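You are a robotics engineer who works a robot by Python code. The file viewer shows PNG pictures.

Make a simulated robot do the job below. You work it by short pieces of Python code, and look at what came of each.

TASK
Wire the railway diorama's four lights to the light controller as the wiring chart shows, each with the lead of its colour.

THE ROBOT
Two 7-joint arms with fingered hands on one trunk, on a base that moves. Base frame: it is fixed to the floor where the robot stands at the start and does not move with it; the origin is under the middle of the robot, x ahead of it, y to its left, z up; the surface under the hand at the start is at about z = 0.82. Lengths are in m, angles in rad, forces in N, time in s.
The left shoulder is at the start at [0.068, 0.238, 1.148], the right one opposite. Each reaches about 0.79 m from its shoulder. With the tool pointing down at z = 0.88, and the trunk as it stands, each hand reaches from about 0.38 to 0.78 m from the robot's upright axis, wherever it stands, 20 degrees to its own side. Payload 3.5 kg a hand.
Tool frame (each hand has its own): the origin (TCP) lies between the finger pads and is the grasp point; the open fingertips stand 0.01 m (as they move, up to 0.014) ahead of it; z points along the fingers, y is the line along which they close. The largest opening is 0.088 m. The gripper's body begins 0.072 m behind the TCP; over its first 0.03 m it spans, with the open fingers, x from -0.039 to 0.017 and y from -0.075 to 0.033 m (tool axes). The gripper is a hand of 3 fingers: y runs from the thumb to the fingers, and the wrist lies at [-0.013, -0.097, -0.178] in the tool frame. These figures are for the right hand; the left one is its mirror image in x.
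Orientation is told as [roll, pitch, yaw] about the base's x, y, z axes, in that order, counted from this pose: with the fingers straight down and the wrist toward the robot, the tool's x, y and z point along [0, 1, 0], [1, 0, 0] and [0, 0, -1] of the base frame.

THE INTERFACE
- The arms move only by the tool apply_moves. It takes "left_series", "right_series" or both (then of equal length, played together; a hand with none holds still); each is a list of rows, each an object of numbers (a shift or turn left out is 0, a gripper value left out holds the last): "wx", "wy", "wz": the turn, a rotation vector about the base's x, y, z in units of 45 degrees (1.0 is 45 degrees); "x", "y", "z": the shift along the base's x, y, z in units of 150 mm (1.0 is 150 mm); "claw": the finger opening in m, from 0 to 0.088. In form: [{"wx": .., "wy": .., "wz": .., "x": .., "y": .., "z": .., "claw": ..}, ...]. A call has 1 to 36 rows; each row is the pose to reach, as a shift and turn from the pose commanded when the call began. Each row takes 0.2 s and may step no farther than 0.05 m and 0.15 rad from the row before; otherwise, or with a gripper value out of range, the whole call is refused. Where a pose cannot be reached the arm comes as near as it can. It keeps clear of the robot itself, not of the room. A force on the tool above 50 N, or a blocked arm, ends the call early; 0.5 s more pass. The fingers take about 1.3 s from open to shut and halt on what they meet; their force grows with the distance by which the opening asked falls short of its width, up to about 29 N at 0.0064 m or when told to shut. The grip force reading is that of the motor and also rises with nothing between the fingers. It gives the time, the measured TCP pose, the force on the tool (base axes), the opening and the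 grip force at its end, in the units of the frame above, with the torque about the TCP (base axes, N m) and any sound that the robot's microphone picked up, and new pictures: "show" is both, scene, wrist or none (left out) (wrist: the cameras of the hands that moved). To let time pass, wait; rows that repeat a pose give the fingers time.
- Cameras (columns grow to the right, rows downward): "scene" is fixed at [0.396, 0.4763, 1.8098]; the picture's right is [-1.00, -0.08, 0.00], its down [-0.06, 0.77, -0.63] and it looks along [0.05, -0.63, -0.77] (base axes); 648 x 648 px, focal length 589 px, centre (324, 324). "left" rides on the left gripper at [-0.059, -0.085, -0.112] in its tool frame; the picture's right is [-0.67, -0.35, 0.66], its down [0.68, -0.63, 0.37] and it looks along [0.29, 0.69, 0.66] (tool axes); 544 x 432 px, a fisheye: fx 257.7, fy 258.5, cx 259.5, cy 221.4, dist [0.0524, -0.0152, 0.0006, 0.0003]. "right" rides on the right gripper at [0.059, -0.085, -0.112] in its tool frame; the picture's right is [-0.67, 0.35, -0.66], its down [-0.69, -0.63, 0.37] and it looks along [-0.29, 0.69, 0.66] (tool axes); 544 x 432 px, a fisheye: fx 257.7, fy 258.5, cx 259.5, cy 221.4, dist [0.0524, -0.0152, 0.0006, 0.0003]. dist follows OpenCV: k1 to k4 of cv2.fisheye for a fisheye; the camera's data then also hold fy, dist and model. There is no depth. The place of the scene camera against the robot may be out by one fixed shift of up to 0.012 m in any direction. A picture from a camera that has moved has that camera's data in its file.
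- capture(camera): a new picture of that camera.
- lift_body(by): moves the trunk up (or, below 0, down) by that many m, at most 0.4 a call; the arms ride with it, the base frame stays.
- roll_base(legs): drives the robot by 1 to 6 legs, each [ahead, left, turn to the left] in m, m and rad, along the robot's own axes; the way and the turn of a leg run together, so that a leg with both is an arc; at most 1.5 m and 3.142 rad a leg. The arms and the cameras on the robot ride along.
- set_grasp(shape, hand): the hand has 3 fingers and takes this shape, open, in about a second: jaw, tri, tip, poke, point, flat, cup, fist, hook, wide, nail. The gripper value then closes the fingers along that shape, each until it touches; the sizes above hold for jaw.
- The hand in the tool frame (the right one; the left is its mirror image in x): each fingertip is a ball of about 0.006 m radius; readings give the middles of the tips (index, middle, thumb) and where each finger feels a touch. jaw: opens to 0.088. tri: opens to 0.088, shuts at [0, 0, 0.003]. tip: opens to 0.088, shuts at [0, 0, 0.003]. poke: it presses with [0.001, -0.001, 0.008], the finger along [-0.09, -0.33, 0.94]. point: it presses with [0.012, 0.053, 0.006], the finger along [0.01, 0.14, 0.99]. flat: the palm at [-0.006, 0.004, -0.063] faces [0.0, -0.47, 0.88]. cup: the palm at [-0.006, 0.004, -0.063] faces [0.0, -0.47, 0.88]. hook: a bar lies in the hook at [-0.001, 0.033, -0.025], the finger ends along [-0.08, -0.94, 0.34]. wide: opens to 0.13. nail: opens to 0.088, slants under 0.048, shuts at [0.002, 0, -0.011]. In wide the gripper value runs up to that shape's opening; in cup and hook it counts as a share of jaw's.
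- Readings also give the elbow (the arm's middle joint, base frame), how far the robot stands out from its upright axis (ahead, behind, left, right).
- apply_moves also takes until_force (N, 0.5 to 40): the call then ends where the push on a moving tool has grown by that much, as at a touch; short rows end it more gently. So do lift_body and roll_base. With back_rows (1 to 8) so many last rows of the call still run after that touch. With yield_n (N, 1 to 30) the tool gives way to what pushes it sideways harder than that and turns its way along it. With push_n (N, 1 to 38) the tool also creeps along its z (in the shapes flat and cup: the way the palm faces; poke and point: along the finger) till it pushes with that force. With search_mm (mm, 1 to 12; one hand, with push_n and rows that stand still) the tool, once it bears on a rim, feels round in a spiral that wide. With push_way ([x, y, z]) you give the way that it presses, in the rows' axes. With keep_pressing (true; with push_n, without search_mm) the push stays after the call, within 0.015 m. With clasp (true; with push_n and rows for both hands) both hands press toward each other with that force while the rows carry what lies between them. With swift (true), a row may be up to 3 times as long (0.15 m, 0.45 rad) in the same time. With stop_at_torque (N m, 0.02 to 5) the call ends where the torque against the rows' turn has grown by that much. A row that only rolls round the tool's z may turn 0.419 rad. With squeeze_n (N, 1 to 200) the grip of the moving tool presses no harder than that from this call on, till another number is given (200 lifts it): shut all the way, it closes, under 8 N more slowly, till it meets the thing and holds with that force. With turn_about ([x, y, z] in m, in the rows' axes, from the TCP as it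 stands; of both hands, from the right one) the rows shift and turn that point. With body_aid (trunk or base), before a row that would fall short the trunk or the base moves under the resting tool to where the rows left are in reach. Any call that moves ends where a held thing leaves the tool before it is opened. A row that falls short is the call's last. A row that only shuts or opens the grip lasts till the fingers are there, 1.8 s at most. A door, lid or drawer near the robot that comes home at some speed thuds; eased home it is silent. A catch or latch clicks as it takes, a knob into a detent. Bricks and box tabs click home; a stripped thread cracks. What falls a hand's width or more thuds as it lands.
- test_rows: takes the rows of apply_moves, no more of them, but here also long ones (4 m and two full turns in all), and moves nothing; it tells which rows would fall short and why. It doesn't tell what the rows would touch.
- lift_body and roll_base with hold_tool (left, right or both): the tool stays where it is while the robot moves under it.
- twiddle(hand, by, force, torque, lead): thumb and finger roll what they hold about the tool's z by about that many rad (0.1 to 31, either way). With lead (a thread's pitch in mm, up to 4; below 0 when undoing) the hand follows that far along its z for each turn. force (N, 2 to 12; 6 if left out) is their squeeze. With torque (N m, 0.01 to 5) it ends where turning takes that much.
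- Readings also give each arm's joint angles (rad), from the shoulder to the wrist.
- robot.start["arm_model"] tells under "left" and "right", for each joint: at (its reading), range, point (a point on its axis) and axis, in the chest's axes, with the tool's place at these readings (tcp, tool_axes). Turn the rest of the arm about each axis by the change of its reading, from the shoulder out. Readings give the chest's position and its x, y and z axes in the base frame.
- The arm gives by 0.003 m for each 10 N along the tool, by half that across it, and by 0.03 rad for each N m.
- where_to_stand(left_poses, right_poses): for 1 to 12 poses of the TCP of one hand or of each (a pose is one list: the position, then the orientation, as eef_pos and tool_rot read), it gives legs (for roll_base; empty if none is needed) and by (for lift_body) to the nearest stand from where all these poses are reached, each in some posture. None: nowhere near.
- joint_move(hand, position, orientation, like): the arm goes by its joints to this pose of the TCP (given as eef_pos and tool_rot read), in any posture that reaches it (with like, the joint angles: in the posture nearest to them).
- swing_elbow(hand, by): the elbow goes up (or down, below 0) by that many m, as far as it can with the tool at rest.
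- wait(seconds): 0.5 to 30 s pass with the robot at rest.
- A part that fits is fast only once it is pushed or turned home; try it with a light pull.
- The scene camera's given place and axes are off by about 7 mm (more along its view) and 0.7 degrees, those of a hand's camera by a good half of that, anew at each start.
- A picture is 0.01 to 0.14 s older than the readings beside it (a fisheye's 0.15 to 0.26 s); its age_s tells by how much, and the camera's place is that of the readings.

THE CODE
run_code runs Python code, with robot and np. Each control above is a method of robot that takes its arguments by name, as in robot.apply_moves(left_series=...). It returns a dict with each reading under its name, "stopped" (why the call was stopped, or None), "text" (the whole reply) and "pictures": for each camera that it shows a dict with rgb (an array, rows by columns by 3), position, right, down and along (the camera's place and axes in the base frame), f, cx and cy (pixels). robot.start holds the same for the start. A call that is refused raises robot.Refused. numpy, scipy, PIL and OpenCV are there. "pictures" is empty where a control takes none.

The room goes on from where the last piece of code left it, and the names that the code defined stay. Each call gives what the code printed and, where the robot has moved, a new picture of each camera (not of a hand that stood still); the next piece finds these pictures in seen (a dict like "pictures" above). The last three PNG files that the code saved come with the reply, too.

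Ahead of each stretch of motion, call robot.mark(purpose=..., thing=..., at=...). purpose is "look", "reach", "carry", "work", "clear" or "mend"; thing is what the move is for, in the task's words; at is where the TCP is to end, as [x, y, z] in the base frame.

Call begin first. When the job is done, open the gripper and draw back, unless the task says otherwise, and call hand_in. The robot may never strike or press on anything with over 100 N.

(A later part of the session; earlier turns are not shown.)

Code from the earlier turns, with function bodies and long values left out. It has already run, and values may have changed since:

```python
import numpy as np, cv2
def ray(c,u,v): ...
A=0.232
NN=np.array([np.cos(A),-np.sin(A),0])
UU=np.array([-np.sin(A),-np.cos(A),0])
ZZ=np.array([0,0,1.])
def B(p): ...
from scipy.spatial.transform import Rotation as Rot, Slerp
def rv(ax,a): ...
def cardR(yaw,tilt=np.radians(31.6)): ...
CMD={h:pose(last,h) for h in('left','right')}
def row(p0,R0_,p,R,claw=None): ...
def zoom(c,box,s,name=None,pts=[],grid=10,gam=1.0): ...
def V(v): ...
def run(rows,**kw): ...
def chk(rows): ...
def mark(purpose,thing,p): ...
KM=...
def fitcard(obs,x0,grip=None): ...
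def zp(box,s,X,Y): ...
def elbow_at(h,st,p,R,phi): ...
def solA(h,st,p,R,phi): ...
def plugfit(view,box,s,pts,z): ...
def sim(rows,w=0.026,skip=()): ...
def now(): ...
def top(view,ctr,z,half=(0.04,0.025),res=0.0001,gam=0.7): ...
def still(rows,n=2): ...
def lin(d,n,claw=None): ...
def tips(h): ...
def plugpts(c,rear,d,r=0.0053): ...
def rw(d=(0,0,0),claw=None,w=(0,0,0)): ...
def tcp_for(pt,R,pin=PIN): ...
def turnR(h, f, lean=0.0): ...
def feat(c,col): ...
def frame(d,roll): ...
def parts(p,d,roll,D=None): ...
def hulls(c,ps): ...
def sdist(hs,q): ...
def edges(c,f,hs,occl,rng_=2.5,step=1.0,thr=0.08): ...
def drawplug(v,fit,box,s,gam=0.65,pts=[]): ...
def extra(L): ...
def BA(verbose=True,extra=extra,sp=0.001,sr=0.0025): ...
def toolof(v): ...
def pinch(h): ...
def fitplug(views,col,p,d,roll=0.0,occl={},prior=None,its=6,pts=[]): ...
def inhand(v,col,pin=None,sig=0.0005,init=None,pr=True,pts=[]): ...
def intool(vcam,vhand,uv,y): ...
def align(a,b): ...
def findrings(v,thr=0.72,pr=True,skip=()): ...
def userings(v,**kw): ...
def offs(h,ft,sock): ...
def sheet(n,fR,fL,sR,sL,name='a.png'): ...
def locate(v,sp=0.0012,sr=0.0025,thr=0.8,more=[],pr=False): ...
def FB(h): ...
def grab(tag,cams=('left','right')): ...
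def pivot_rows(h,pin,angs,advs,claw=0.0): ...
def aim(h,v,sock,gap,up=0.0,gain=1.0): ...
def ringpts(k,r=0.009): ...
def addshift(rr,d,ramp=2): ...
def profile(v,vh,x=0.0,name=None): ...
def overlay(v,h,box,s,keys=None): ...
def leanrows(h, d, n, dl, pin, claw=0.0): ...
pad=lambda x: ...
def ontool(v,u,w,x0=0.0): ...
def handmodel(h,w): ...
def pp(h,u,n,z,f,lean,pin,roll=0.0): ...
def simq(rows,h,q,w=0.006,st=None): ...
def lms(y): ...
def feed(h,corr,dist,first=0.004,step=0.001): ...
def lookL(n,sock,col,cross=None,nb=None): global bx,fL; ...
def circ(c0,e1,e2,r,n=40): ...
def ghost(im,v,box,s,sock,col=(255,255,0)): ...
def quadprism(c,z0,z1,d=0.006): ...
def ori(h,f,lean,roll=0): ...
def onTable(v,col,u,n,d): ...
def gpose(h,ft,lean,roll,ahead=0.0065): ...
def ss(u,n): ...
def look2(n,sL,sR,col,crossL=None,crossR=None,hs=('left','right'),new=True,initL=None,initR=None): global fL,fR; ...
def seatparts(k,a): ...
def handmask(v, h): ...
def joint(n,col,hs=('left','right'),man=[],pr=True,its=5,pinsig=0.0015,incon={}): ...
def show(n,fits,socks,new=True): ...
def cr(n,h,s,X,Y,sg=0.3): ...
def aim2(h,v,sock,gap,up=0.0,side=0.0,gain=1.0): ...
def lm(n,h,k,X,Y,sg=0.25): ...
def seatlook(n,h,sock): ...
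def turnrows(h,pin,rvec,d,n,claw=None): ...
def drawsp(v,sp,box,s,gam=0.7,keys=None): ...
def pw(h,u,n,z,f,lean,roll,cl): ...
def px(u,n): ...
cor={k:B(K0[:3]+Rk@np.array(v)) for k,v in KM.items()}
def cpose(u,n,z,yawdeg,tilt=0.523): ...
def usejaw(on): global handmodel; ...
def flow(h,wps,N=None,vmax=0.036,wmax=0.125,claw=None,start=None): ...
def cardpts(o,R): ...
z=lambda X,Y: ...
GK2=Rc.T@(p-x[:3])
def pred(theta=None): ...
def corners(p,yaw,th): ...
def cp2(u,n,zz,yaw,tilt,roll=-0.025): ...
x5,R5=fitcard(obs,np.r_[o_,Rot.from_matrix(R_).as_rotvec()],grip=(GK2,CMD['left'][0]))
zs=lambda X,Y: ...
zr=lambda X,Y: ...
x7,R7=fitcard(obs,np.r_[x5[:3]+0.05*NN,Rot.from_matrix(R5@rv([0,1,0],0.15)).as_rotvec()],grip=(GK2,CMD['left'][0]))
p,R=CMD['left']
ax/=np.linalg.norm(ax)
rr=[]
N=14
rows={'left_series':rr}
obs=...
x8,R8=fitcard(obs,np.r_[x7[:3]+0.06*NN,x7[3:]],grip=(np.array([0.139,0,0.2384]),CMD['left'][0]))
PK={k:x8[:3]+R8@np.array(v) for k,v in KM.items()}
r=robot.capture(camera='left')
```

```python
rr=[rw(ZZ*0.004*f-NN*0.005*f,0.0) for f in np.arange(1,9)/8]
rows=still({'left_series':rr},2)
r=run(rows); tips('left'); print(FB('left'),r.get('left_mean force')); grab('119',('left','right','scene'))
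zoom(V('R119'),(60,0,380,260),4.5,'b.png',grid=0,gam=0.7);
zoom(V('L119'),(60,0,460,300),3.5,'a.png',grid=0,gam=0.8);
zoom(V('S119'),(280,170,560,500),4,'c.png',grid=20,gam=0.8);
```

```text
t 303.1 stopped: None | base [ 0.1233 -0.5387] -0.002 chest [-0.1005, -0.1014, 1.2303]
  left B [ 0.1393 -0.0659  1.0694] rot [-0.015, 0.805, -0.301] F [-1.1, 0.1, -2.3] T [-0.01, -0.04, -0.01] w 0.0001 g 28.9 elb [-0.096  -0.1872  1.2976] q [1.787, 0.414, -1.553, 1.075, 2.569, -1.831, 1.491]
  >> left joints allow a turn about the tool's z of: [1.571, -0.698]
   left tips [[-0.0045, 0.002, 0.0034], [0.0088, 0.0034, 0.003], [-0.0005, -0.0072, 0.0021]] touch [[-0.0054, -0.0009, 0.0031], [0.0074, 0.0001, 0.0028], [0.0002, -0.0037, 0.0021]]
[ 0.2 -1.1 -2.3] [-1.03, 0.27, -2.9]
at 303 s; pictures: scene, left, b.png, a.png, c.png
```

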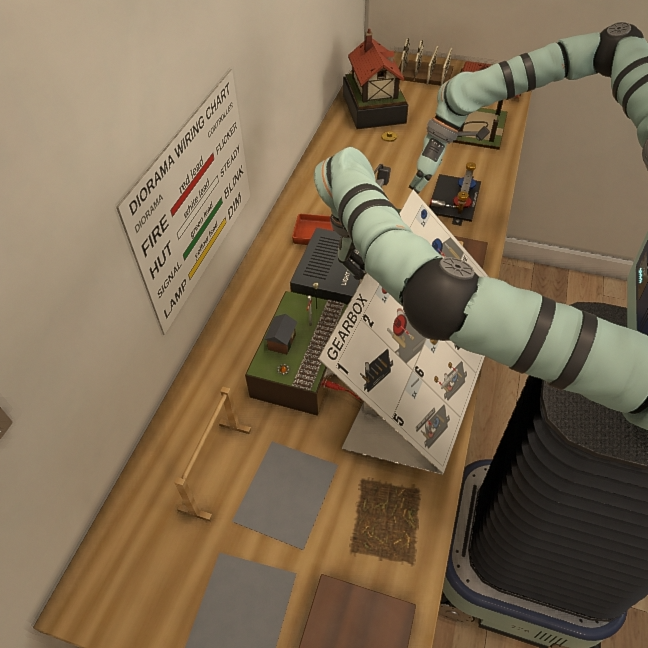

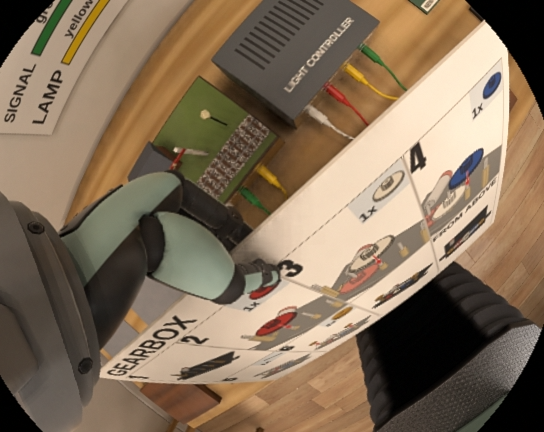

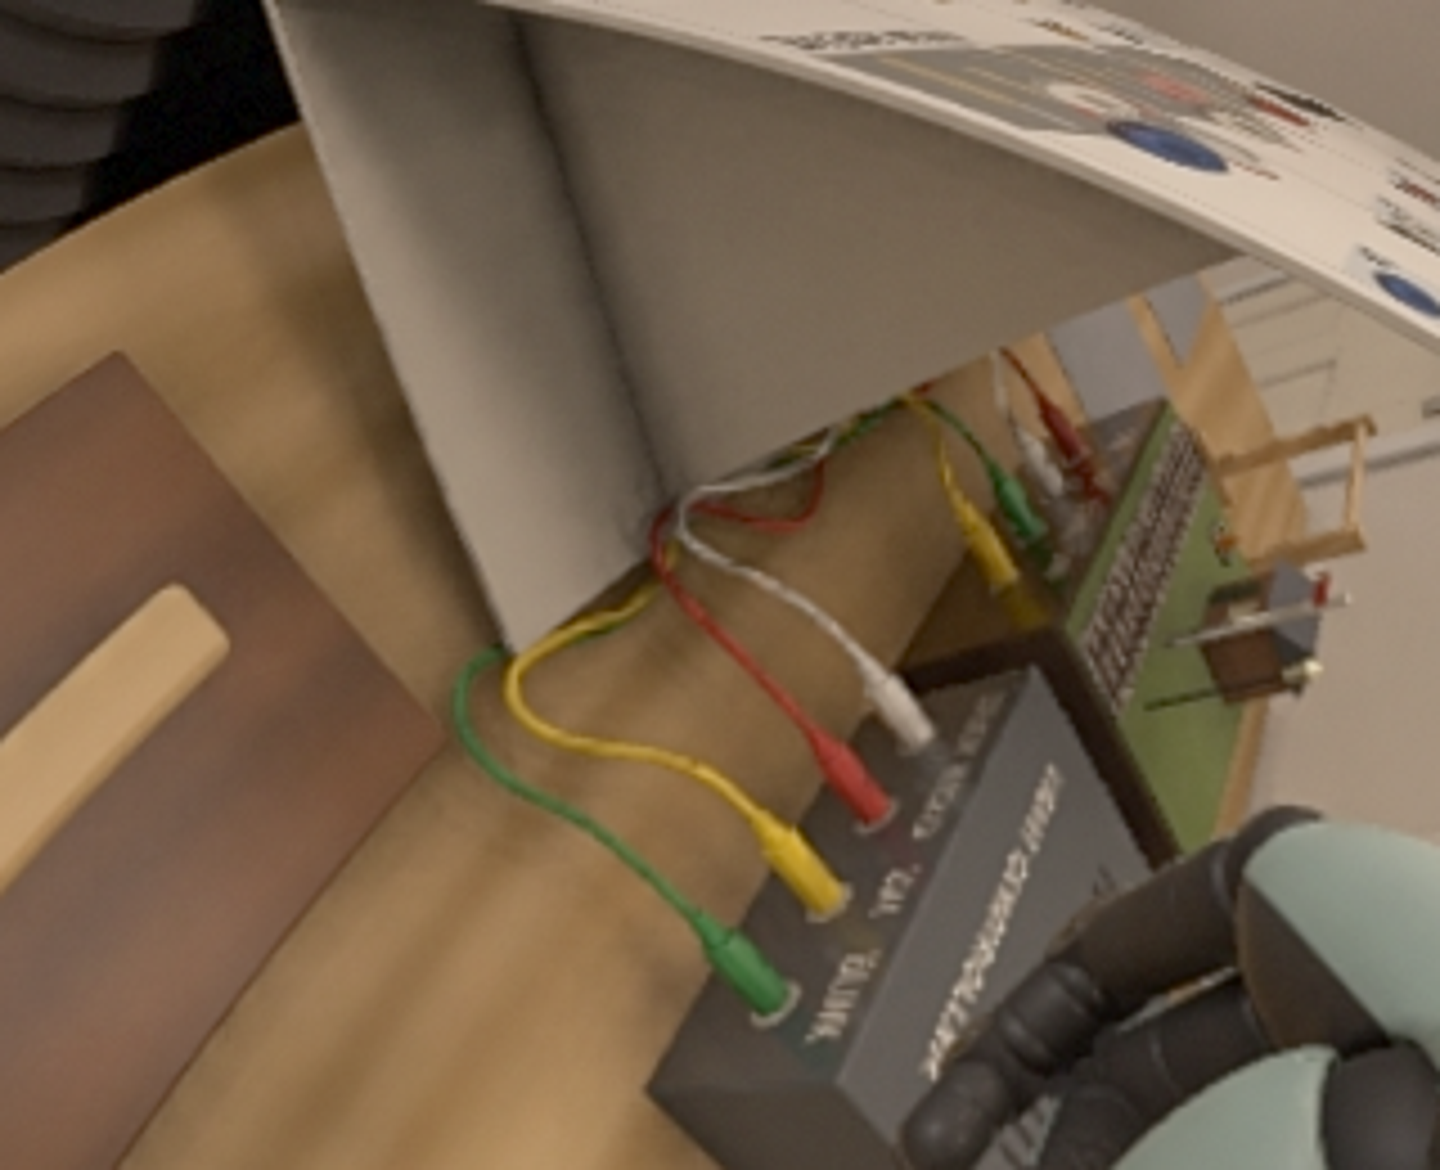

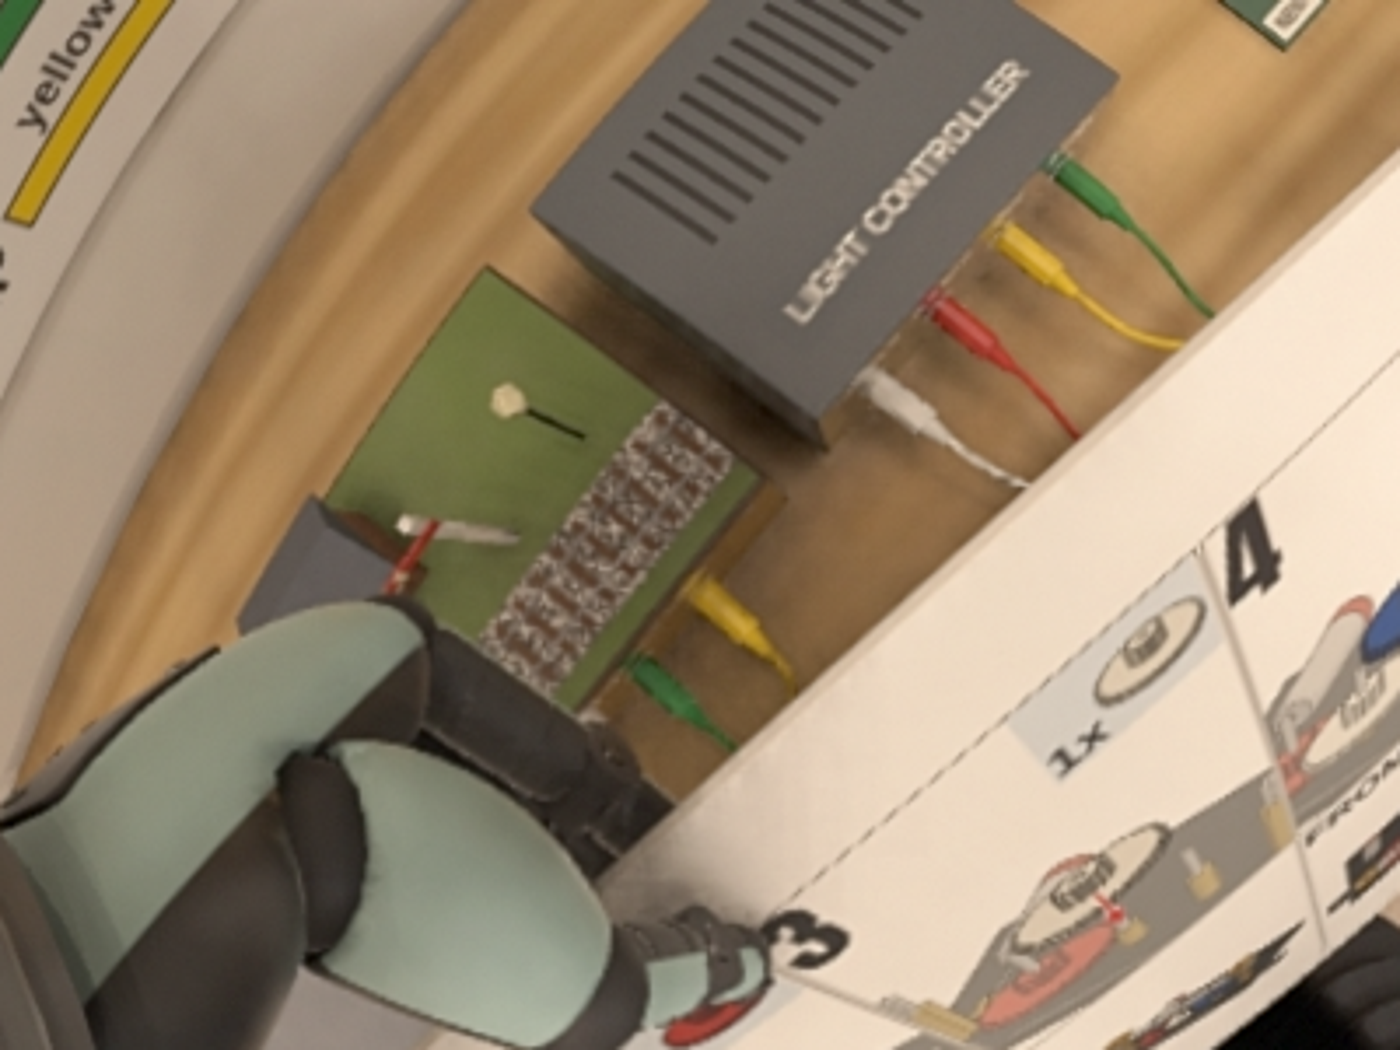

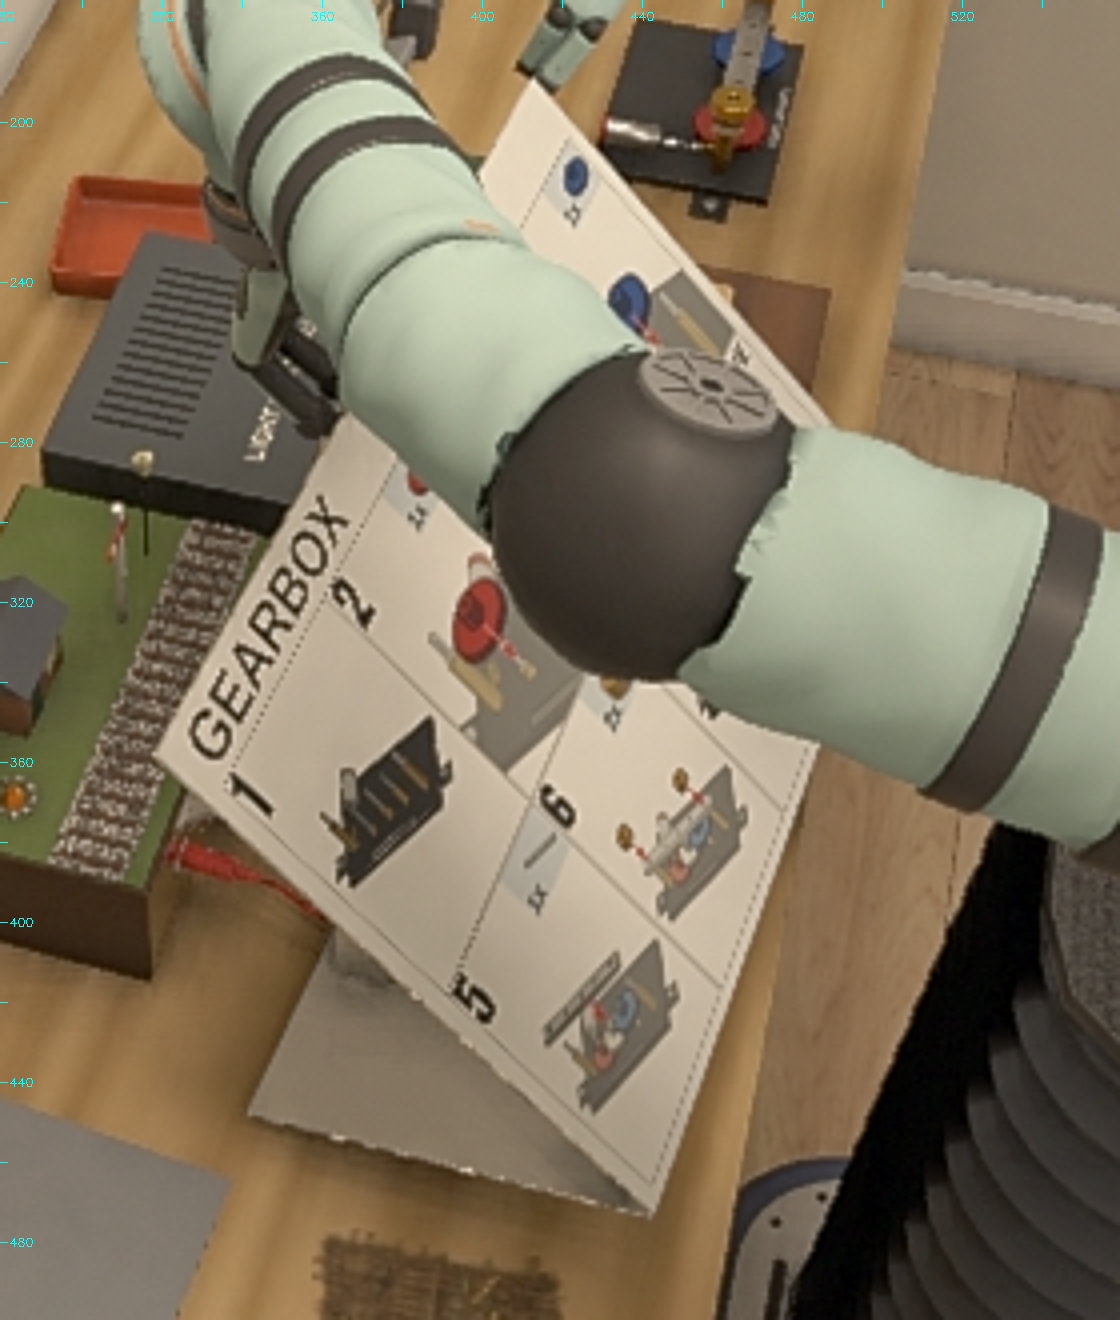

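```python
obs=[('S119','BL',*zs(248,1113)),('S119','FL',*zs(652,1217)),('S119','TL',*zs(156,752)),('S119','TR',*zs(534,79)),('R119','BR',*zr(514,655)),('L119','TL',100.5,377.5)]
x9,R9=fitcard(obs,x8,grip=(np.array([0.139,0,0.239]),CMD['left'][0]))
print('in-hand grip pt',R9.T@(CMD['left'][0]-x9[:3]))
PK={k:x9[:3]+R9@np.array(v) for k,v in KM.items()}
zoom(V('R119'),(150,70,310,200),9,'b.png',grid=0,gam=0.6,pts=[PK['BR']*(1-t)+PK['BL']*t for t in np.linspace(0,1,9)]+[x9[:3]+R9@np.array([0.179,-0.128,0.003])]);
c=V('R119'); 
for nm,(X,Y),zz in(('rib foot',(680,515),0.83),('rib upper',(1000,345),None)):
    o,d=ray(c,*zr(X,Y)); o2=R9.T@(o-x9[:3]); d2=R9.T@d; t=(-0.128-o2[1])/d2[1]; print(nm,o2+t*d2,B(o+t*d))
```

```text
res [ 0.5 -0.4  0.8  0.1  2.3  1.6  1.1  0.4  0.1  0.9 -2.8 -1.  -0.5  0.2 -0.5] rpy [-0.0227  0.282  -0.1221]
FL [-0.0884 -0.2413  0.8748]
FR [ 0.3287 -0.2899  0.884 ]
BL [-0.0661 -0.0599  0.8229]
BR [ 0.351  -0.1084  0.8321]
TL [-0.0679 -0.0256  1.0837]
TR [ 0.3492 -0.0741  1.0929]
in-hand grip pt [ 0.1397 -0.0001  0.2403]
rib foot [ 0.1836 -0.128   0.0085] [ 0.2688 -0.1036  0.8373]
rib upper [ 0.1463 -0.128   0.1234] [ 0.2658 -0.107   0.9581]
at 303 s; pictures: b.png
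```

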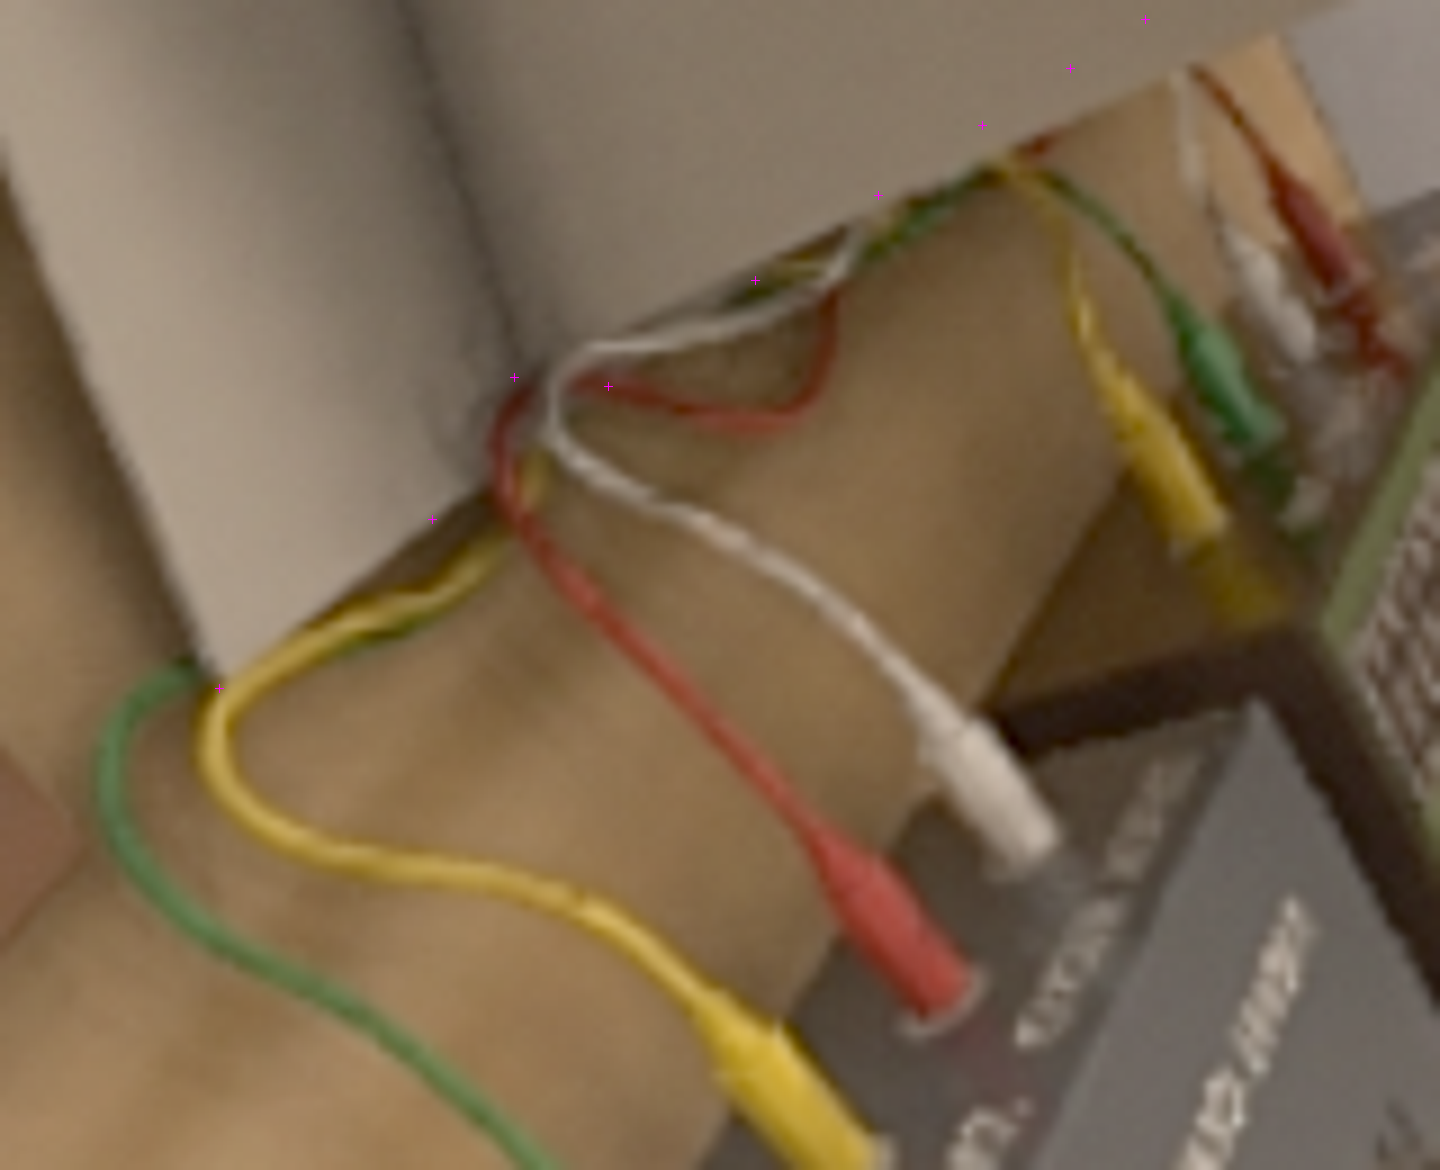

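```python
p,R=CMD['left']
Rdes=rv(ZZ,-A-0.055)@rv([0,1,0],0.282); Qc=Rot.from_matrix(Rdes@R9.T).as_rotvec(); print(Qc)
ax=Rdes[:,1]; rr=[]; N=10
for i in range(1,N+1):
    f=i/N; Q=rv(ax,-0.14*f)@Rot.from_rotvec(Qc*f).as_matrix()
    rr.append(row(p,R,p-0.0012*f*ZZ+0.015*f*NN+0.002*f*UU,Q@R,0.0))
rows=still({'left_series':rr},2); assert chk(rows)
r=run(rows,until_force=6); tips('left'); print(FB('left'),r.get('left_mean force')); grab('120',('left','right','scene'))
zoom(V('R120'),(60,0,380,260),4.5,'b.png',grid=0,gam=0.7);
zoom(V('L120'),(60,0,460,300),3.5,'a.png',grid=0,gam=0.8);
zoom(V('S120'),(280,170,560,500),4,'c.png',grid=20,gam=0.8);
```

```text
[ 0.0208 -0.0068  0.0608]
12 rows: ['every row is in reach']
t 305.7 stopped: None | base [ 0.1233 -0.5387] -0.002 chest [-0.1007, -0.1015, 1.2303]
  left B [ 0.1406 -0.0493  1.0679] rot [0.008, 0.671, -0.227] F [-0.9, 0.4, -1.1] T [0.01, 0.01, -0.05] w 0.0001 g 29.5 elb [-0.1024 -0.1894  1.3076] q [1.81, 0.443, -1.569, 1.154, 2.417, -1.71, 1.553]
  >> left joints allow a turn about the tool's z of: [1.571, -0.873]
   left tips [[-0.0045, 0.002, 0.0034], [0.0096, 0.004, 0.0037], [0.0016, -0.0073, 0.0023]] touch [[-0.0049, -0.0013, 0.0022], [0.0111, 0.0007, 0.0023], [-0.0002, -0.003, 0.0015]]
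[-0.2 -1.  -1.1] [-1.44, -0.15, -1.61]
at 306 s; pictures: scene, left, b.png, a.png, c.png
```

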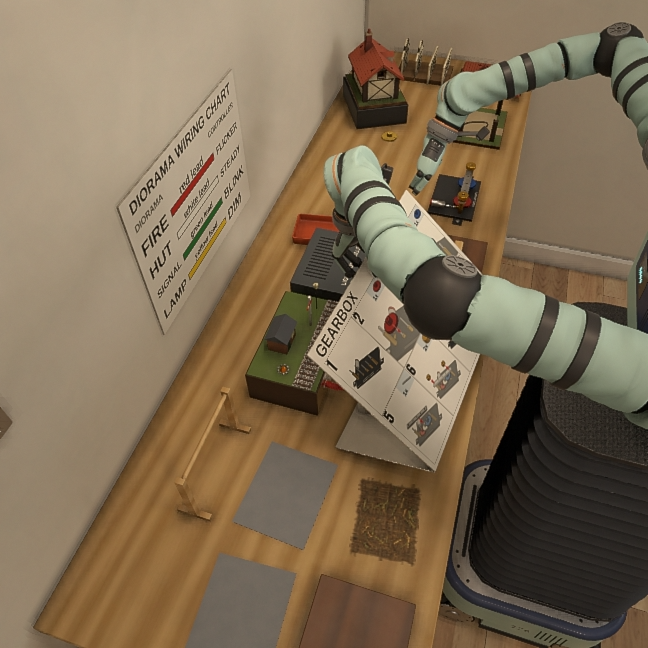

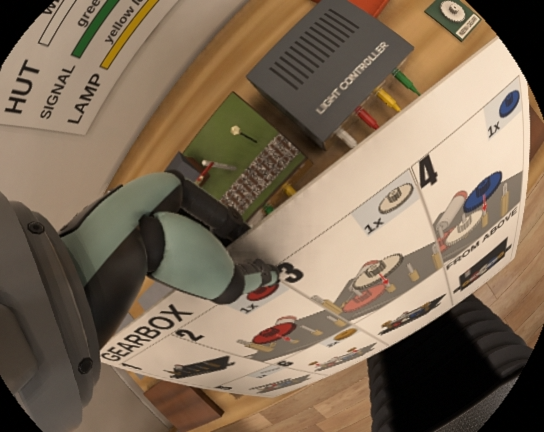

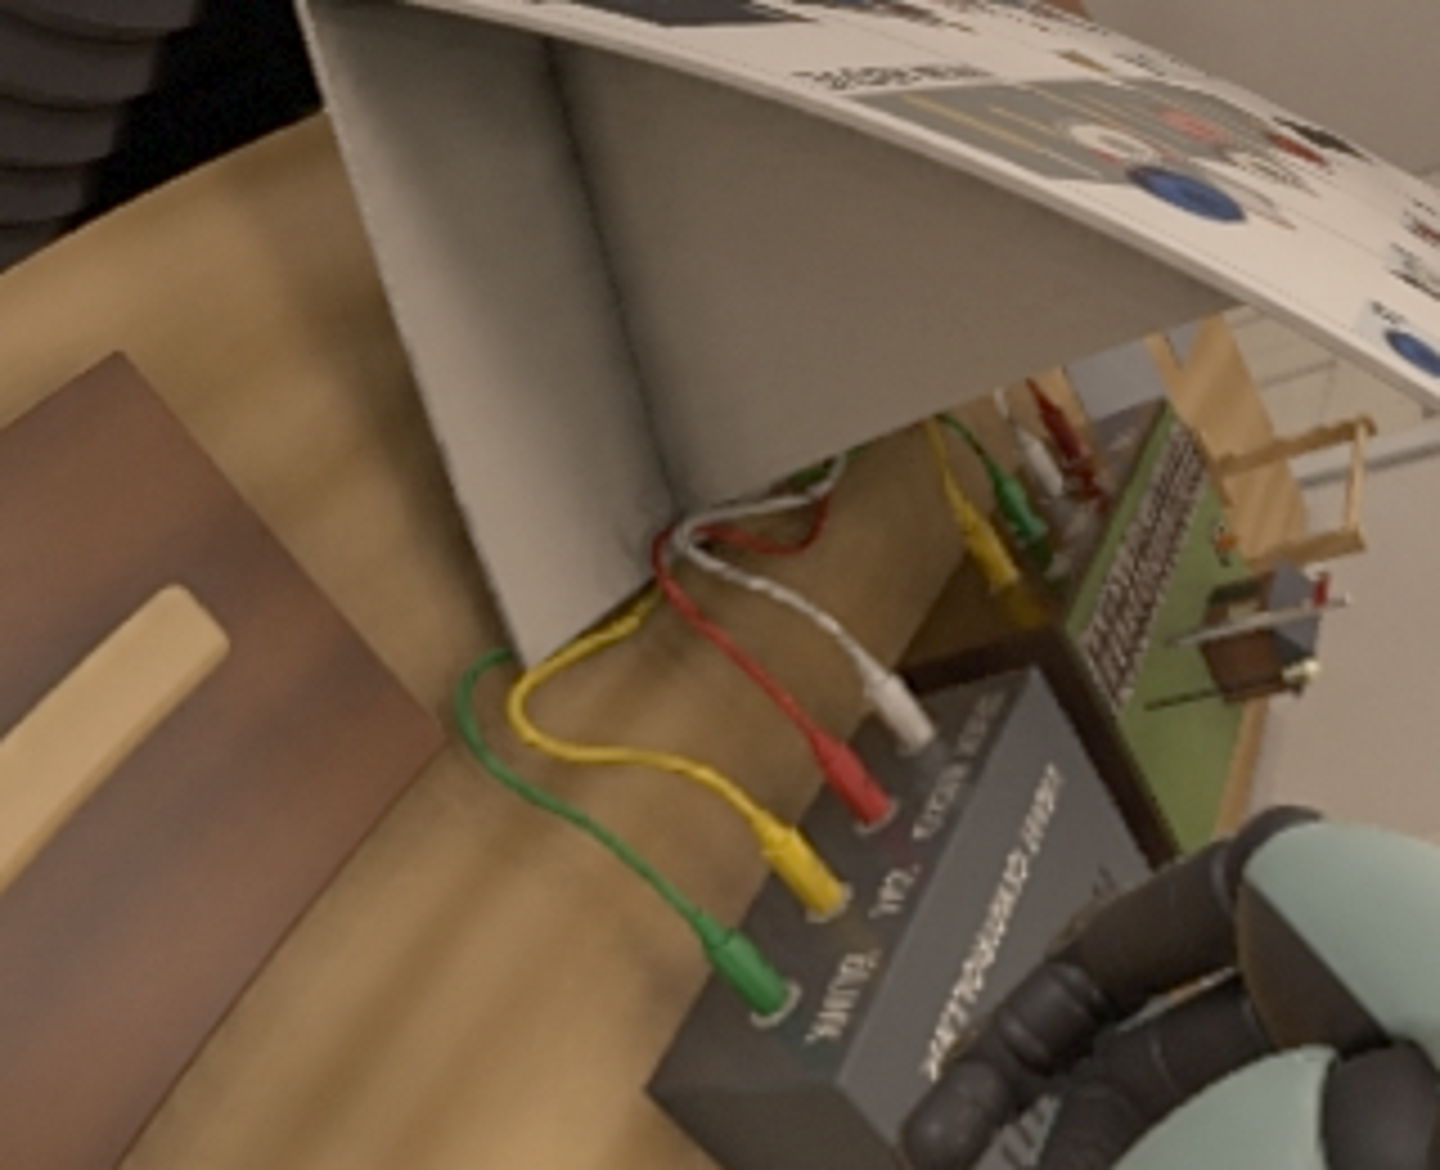

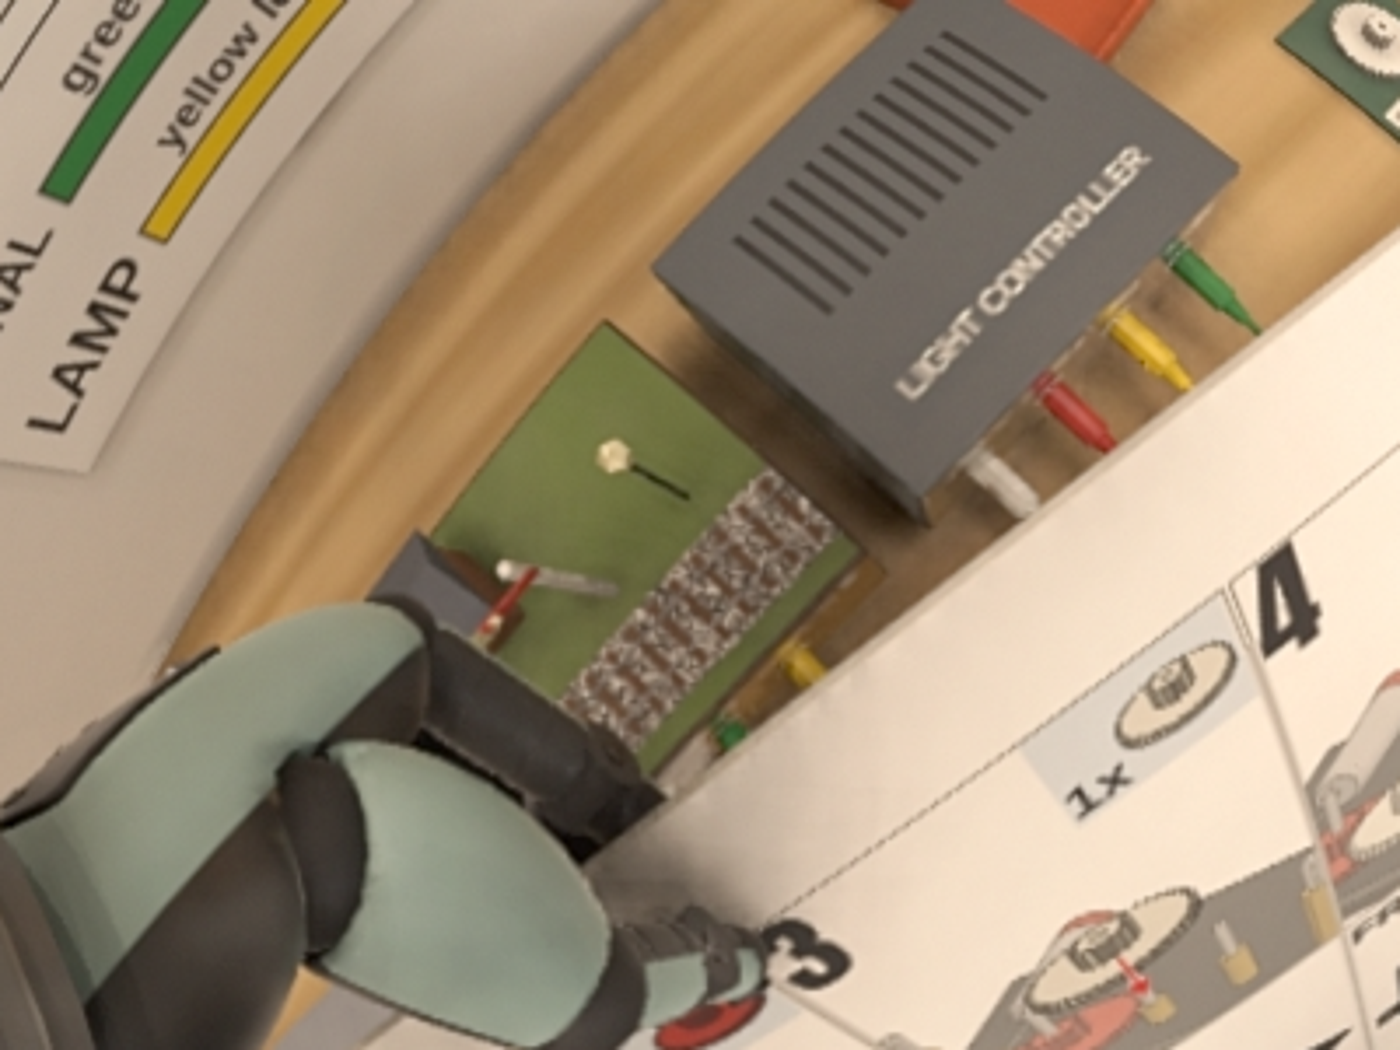

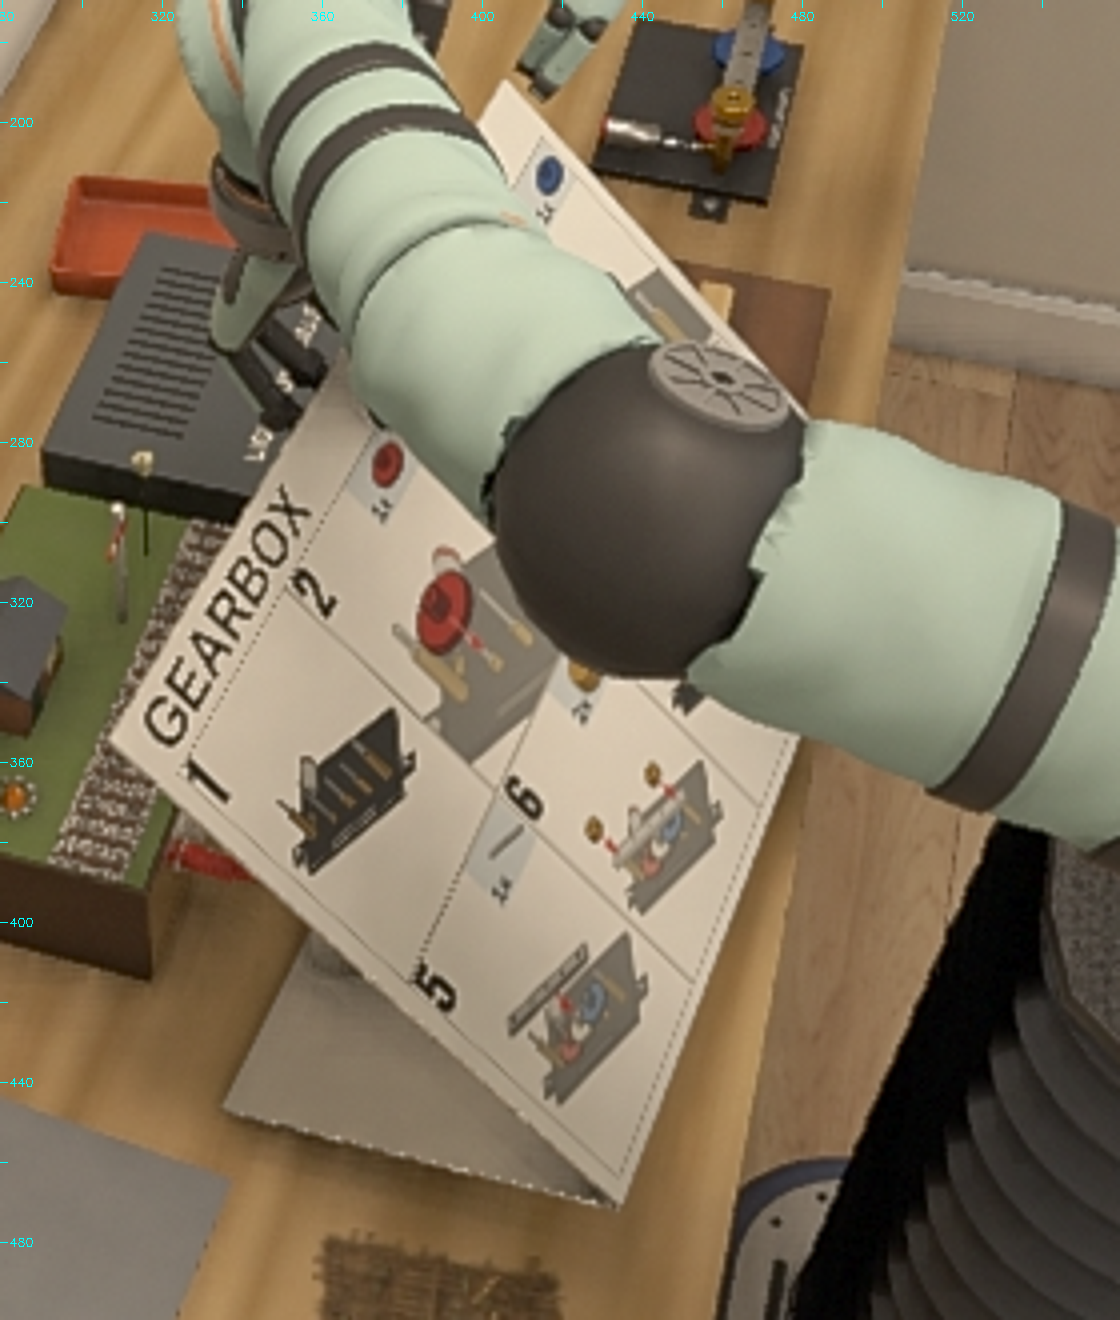

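```python
obs=[('S120','BL',*zs(223,1106)),('S120','FL',*zs(619,1208)),('S120','TL',*zs(112,738)),('S120','TR',*zs(507,78)),('R120','BR',*zr(526,671))]
x10,R10=fitcard(obs,x9,grip=(np.array([0.139,0,0.24]),CMD['left'][0]))
print('in-hand grip pt',R10.T@(CMD['left'][0]-x10[:3]))
PK={k:x10[:3]+R10@np.array(v) for k,v in KM.items()}
zoom(V('R120'),(150,70,310,200),9,'b.png',grid=0,gam=0.6,pts=[PK['BR']*(1-t)+PK['BL']*t for t in np.linspace(0,1,9)]+[x10[:3]+R10@np.array([0.179,-0.128,0.003])]);
print('rib feet',B(x10[:3]+R10@np.array([0.179,-0.128,0.003])),B(x10[:3]+R10@np.array([0.179,0.128,0.003])))
```

```text
res [-0.2 -0.1  0.3 -0.2 -0.1  0.2  0.2  0.3  0.1 -0.   0.1 -0.1  0.1] rpy [-0.0133  0.319  -0.1375]
FL [-0.0925 -0.2263  0.883 ]
FR [ 0.3238 -0.2821  0.8883]
BL [-0.0677 -0.0473  0.8244]
BR [ 0.3485 -0.1031  0.8297]
TL [-0.0652 -0.0037  1.0838]
TR [ 0.3511 -0.0595  1.0891]
in-hand grip pt [0.1388 0.0002 0.2398]
rib feet [ 0.2658 -0.1025  0.8321] [ 0.0121 -0.0685  0.8289]
at 306 s; pictures: b.png
```

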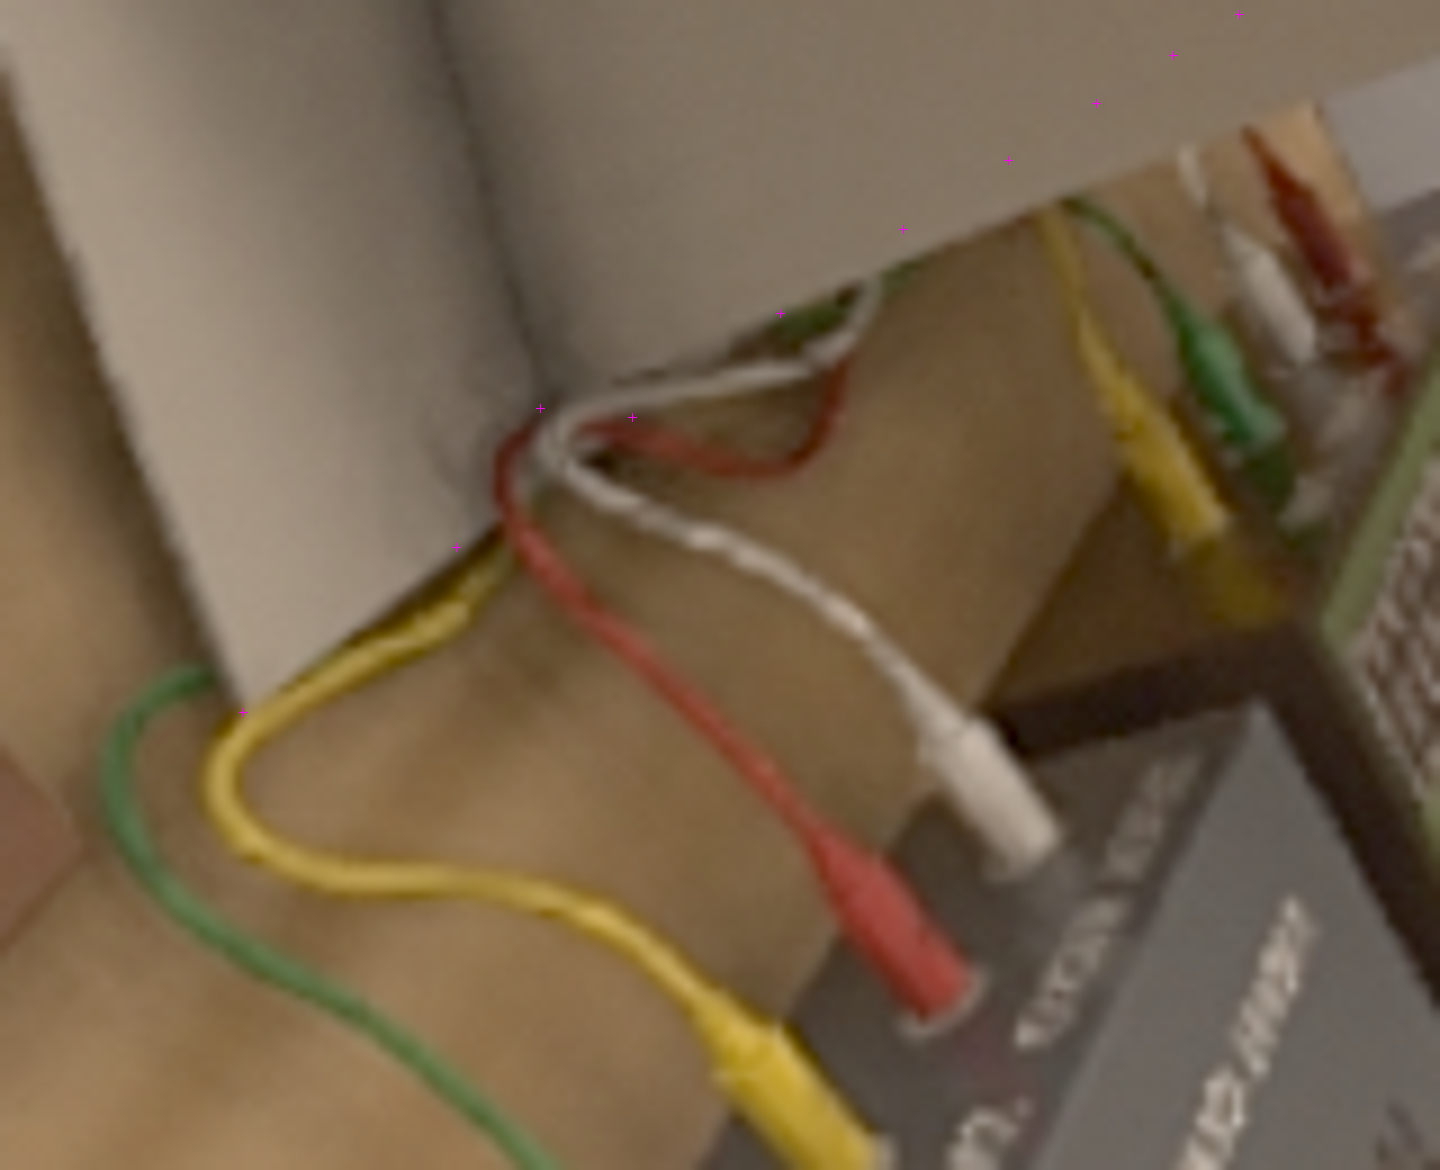

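```python
p,R=CMD['left']; PK={k:x10[:3]+R10@np.array(v) for k,v in KM.items()}
e0=(PK['BL']+PK['BR'])/2; ax=R10[:,1].copy(); ax[2]=0; ax/=np.linalg.norm(ax)
N=14; w=np.minimum(1,np.minimum(np.arange(1,N+1)/2.0,np.arange(N,0,-1)/4.0)); s=np.cumsum(w)/w.sum(); rr=[]
pe=e0+rv(ax,-0.319)@(p-e0); dz=1.0612-pe[2]; print(B(pe),dz)
Rend=cardR(-A-0.06,0.523); dR=Rot.from_matrix(Rend@R.T).as_rotvec()
for f in s:
    rr.append(row(p,R,e0+rv(ax,-0.319*f)@(p-e0)+dz*min(1,f*1.3)*ZZ,Rot.from_rotvec(dR*f).as_matrix()@R,0.0))
rows=still({'left_series':rr},2); assert chk(rows)
mark('carry','GEARBOX card',pe+dz*ZZ)
r=run(rows); tips('left'); print(FB('left'),r.get('left_mean force')); grab('121',('left','right','scene'))
zoom(V('R121'),(60,0,380,260),4.5,'b.png',grid=0,gam=0.7);
zoom(V('L121'),(60,0,460,300),3.5,'a.png',grid=0,gam=0.8);
zoom(V('S121'),(280,170,560,500),4,'c.png',grid=20,gam=0.8);
```

```text
[ 0.1304 -0.1254  1.0638] -0.002604607880025478
16 rows: ['every row is in reach']
t 309.0 stopped: None | base [ 0.1233 -0.5387] -0.002 chest [-0.1018, -0.1013, 1.231]
  left B [ 0.1298 -0.1264  1.0622] rot [-0.007, 0.52, -0.29] F [-1.3, 1.5, 1.1] T [-0.01, -0.02, 0.0] w 0.0001 g 29.3 elb [-0.1543 -0.1978  1.3367] q [1.864, 0.635, -1.597, 1.726, 2.152, -1.494, 1.82]
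  >> left joints allow a turn about the tool's z of: [2.094, -1.047]
   left tips [[-0.0047, 0.0007, 0.0033], [0.0095, 0.0031, 0.0039], [-0.0005, -0.0086, 0.0029]] touch [[-0.0049, -0.0025, 0.0025], [0.0102, 0.0002, 0.0033], [-0.0002, -0.0043, 0.0022]]
[-1.2 -1.6  1.1] [-0.96, 1.65, 0.72]
at 309 s; pictures: scene, left, b.png, a.png, c.png
```

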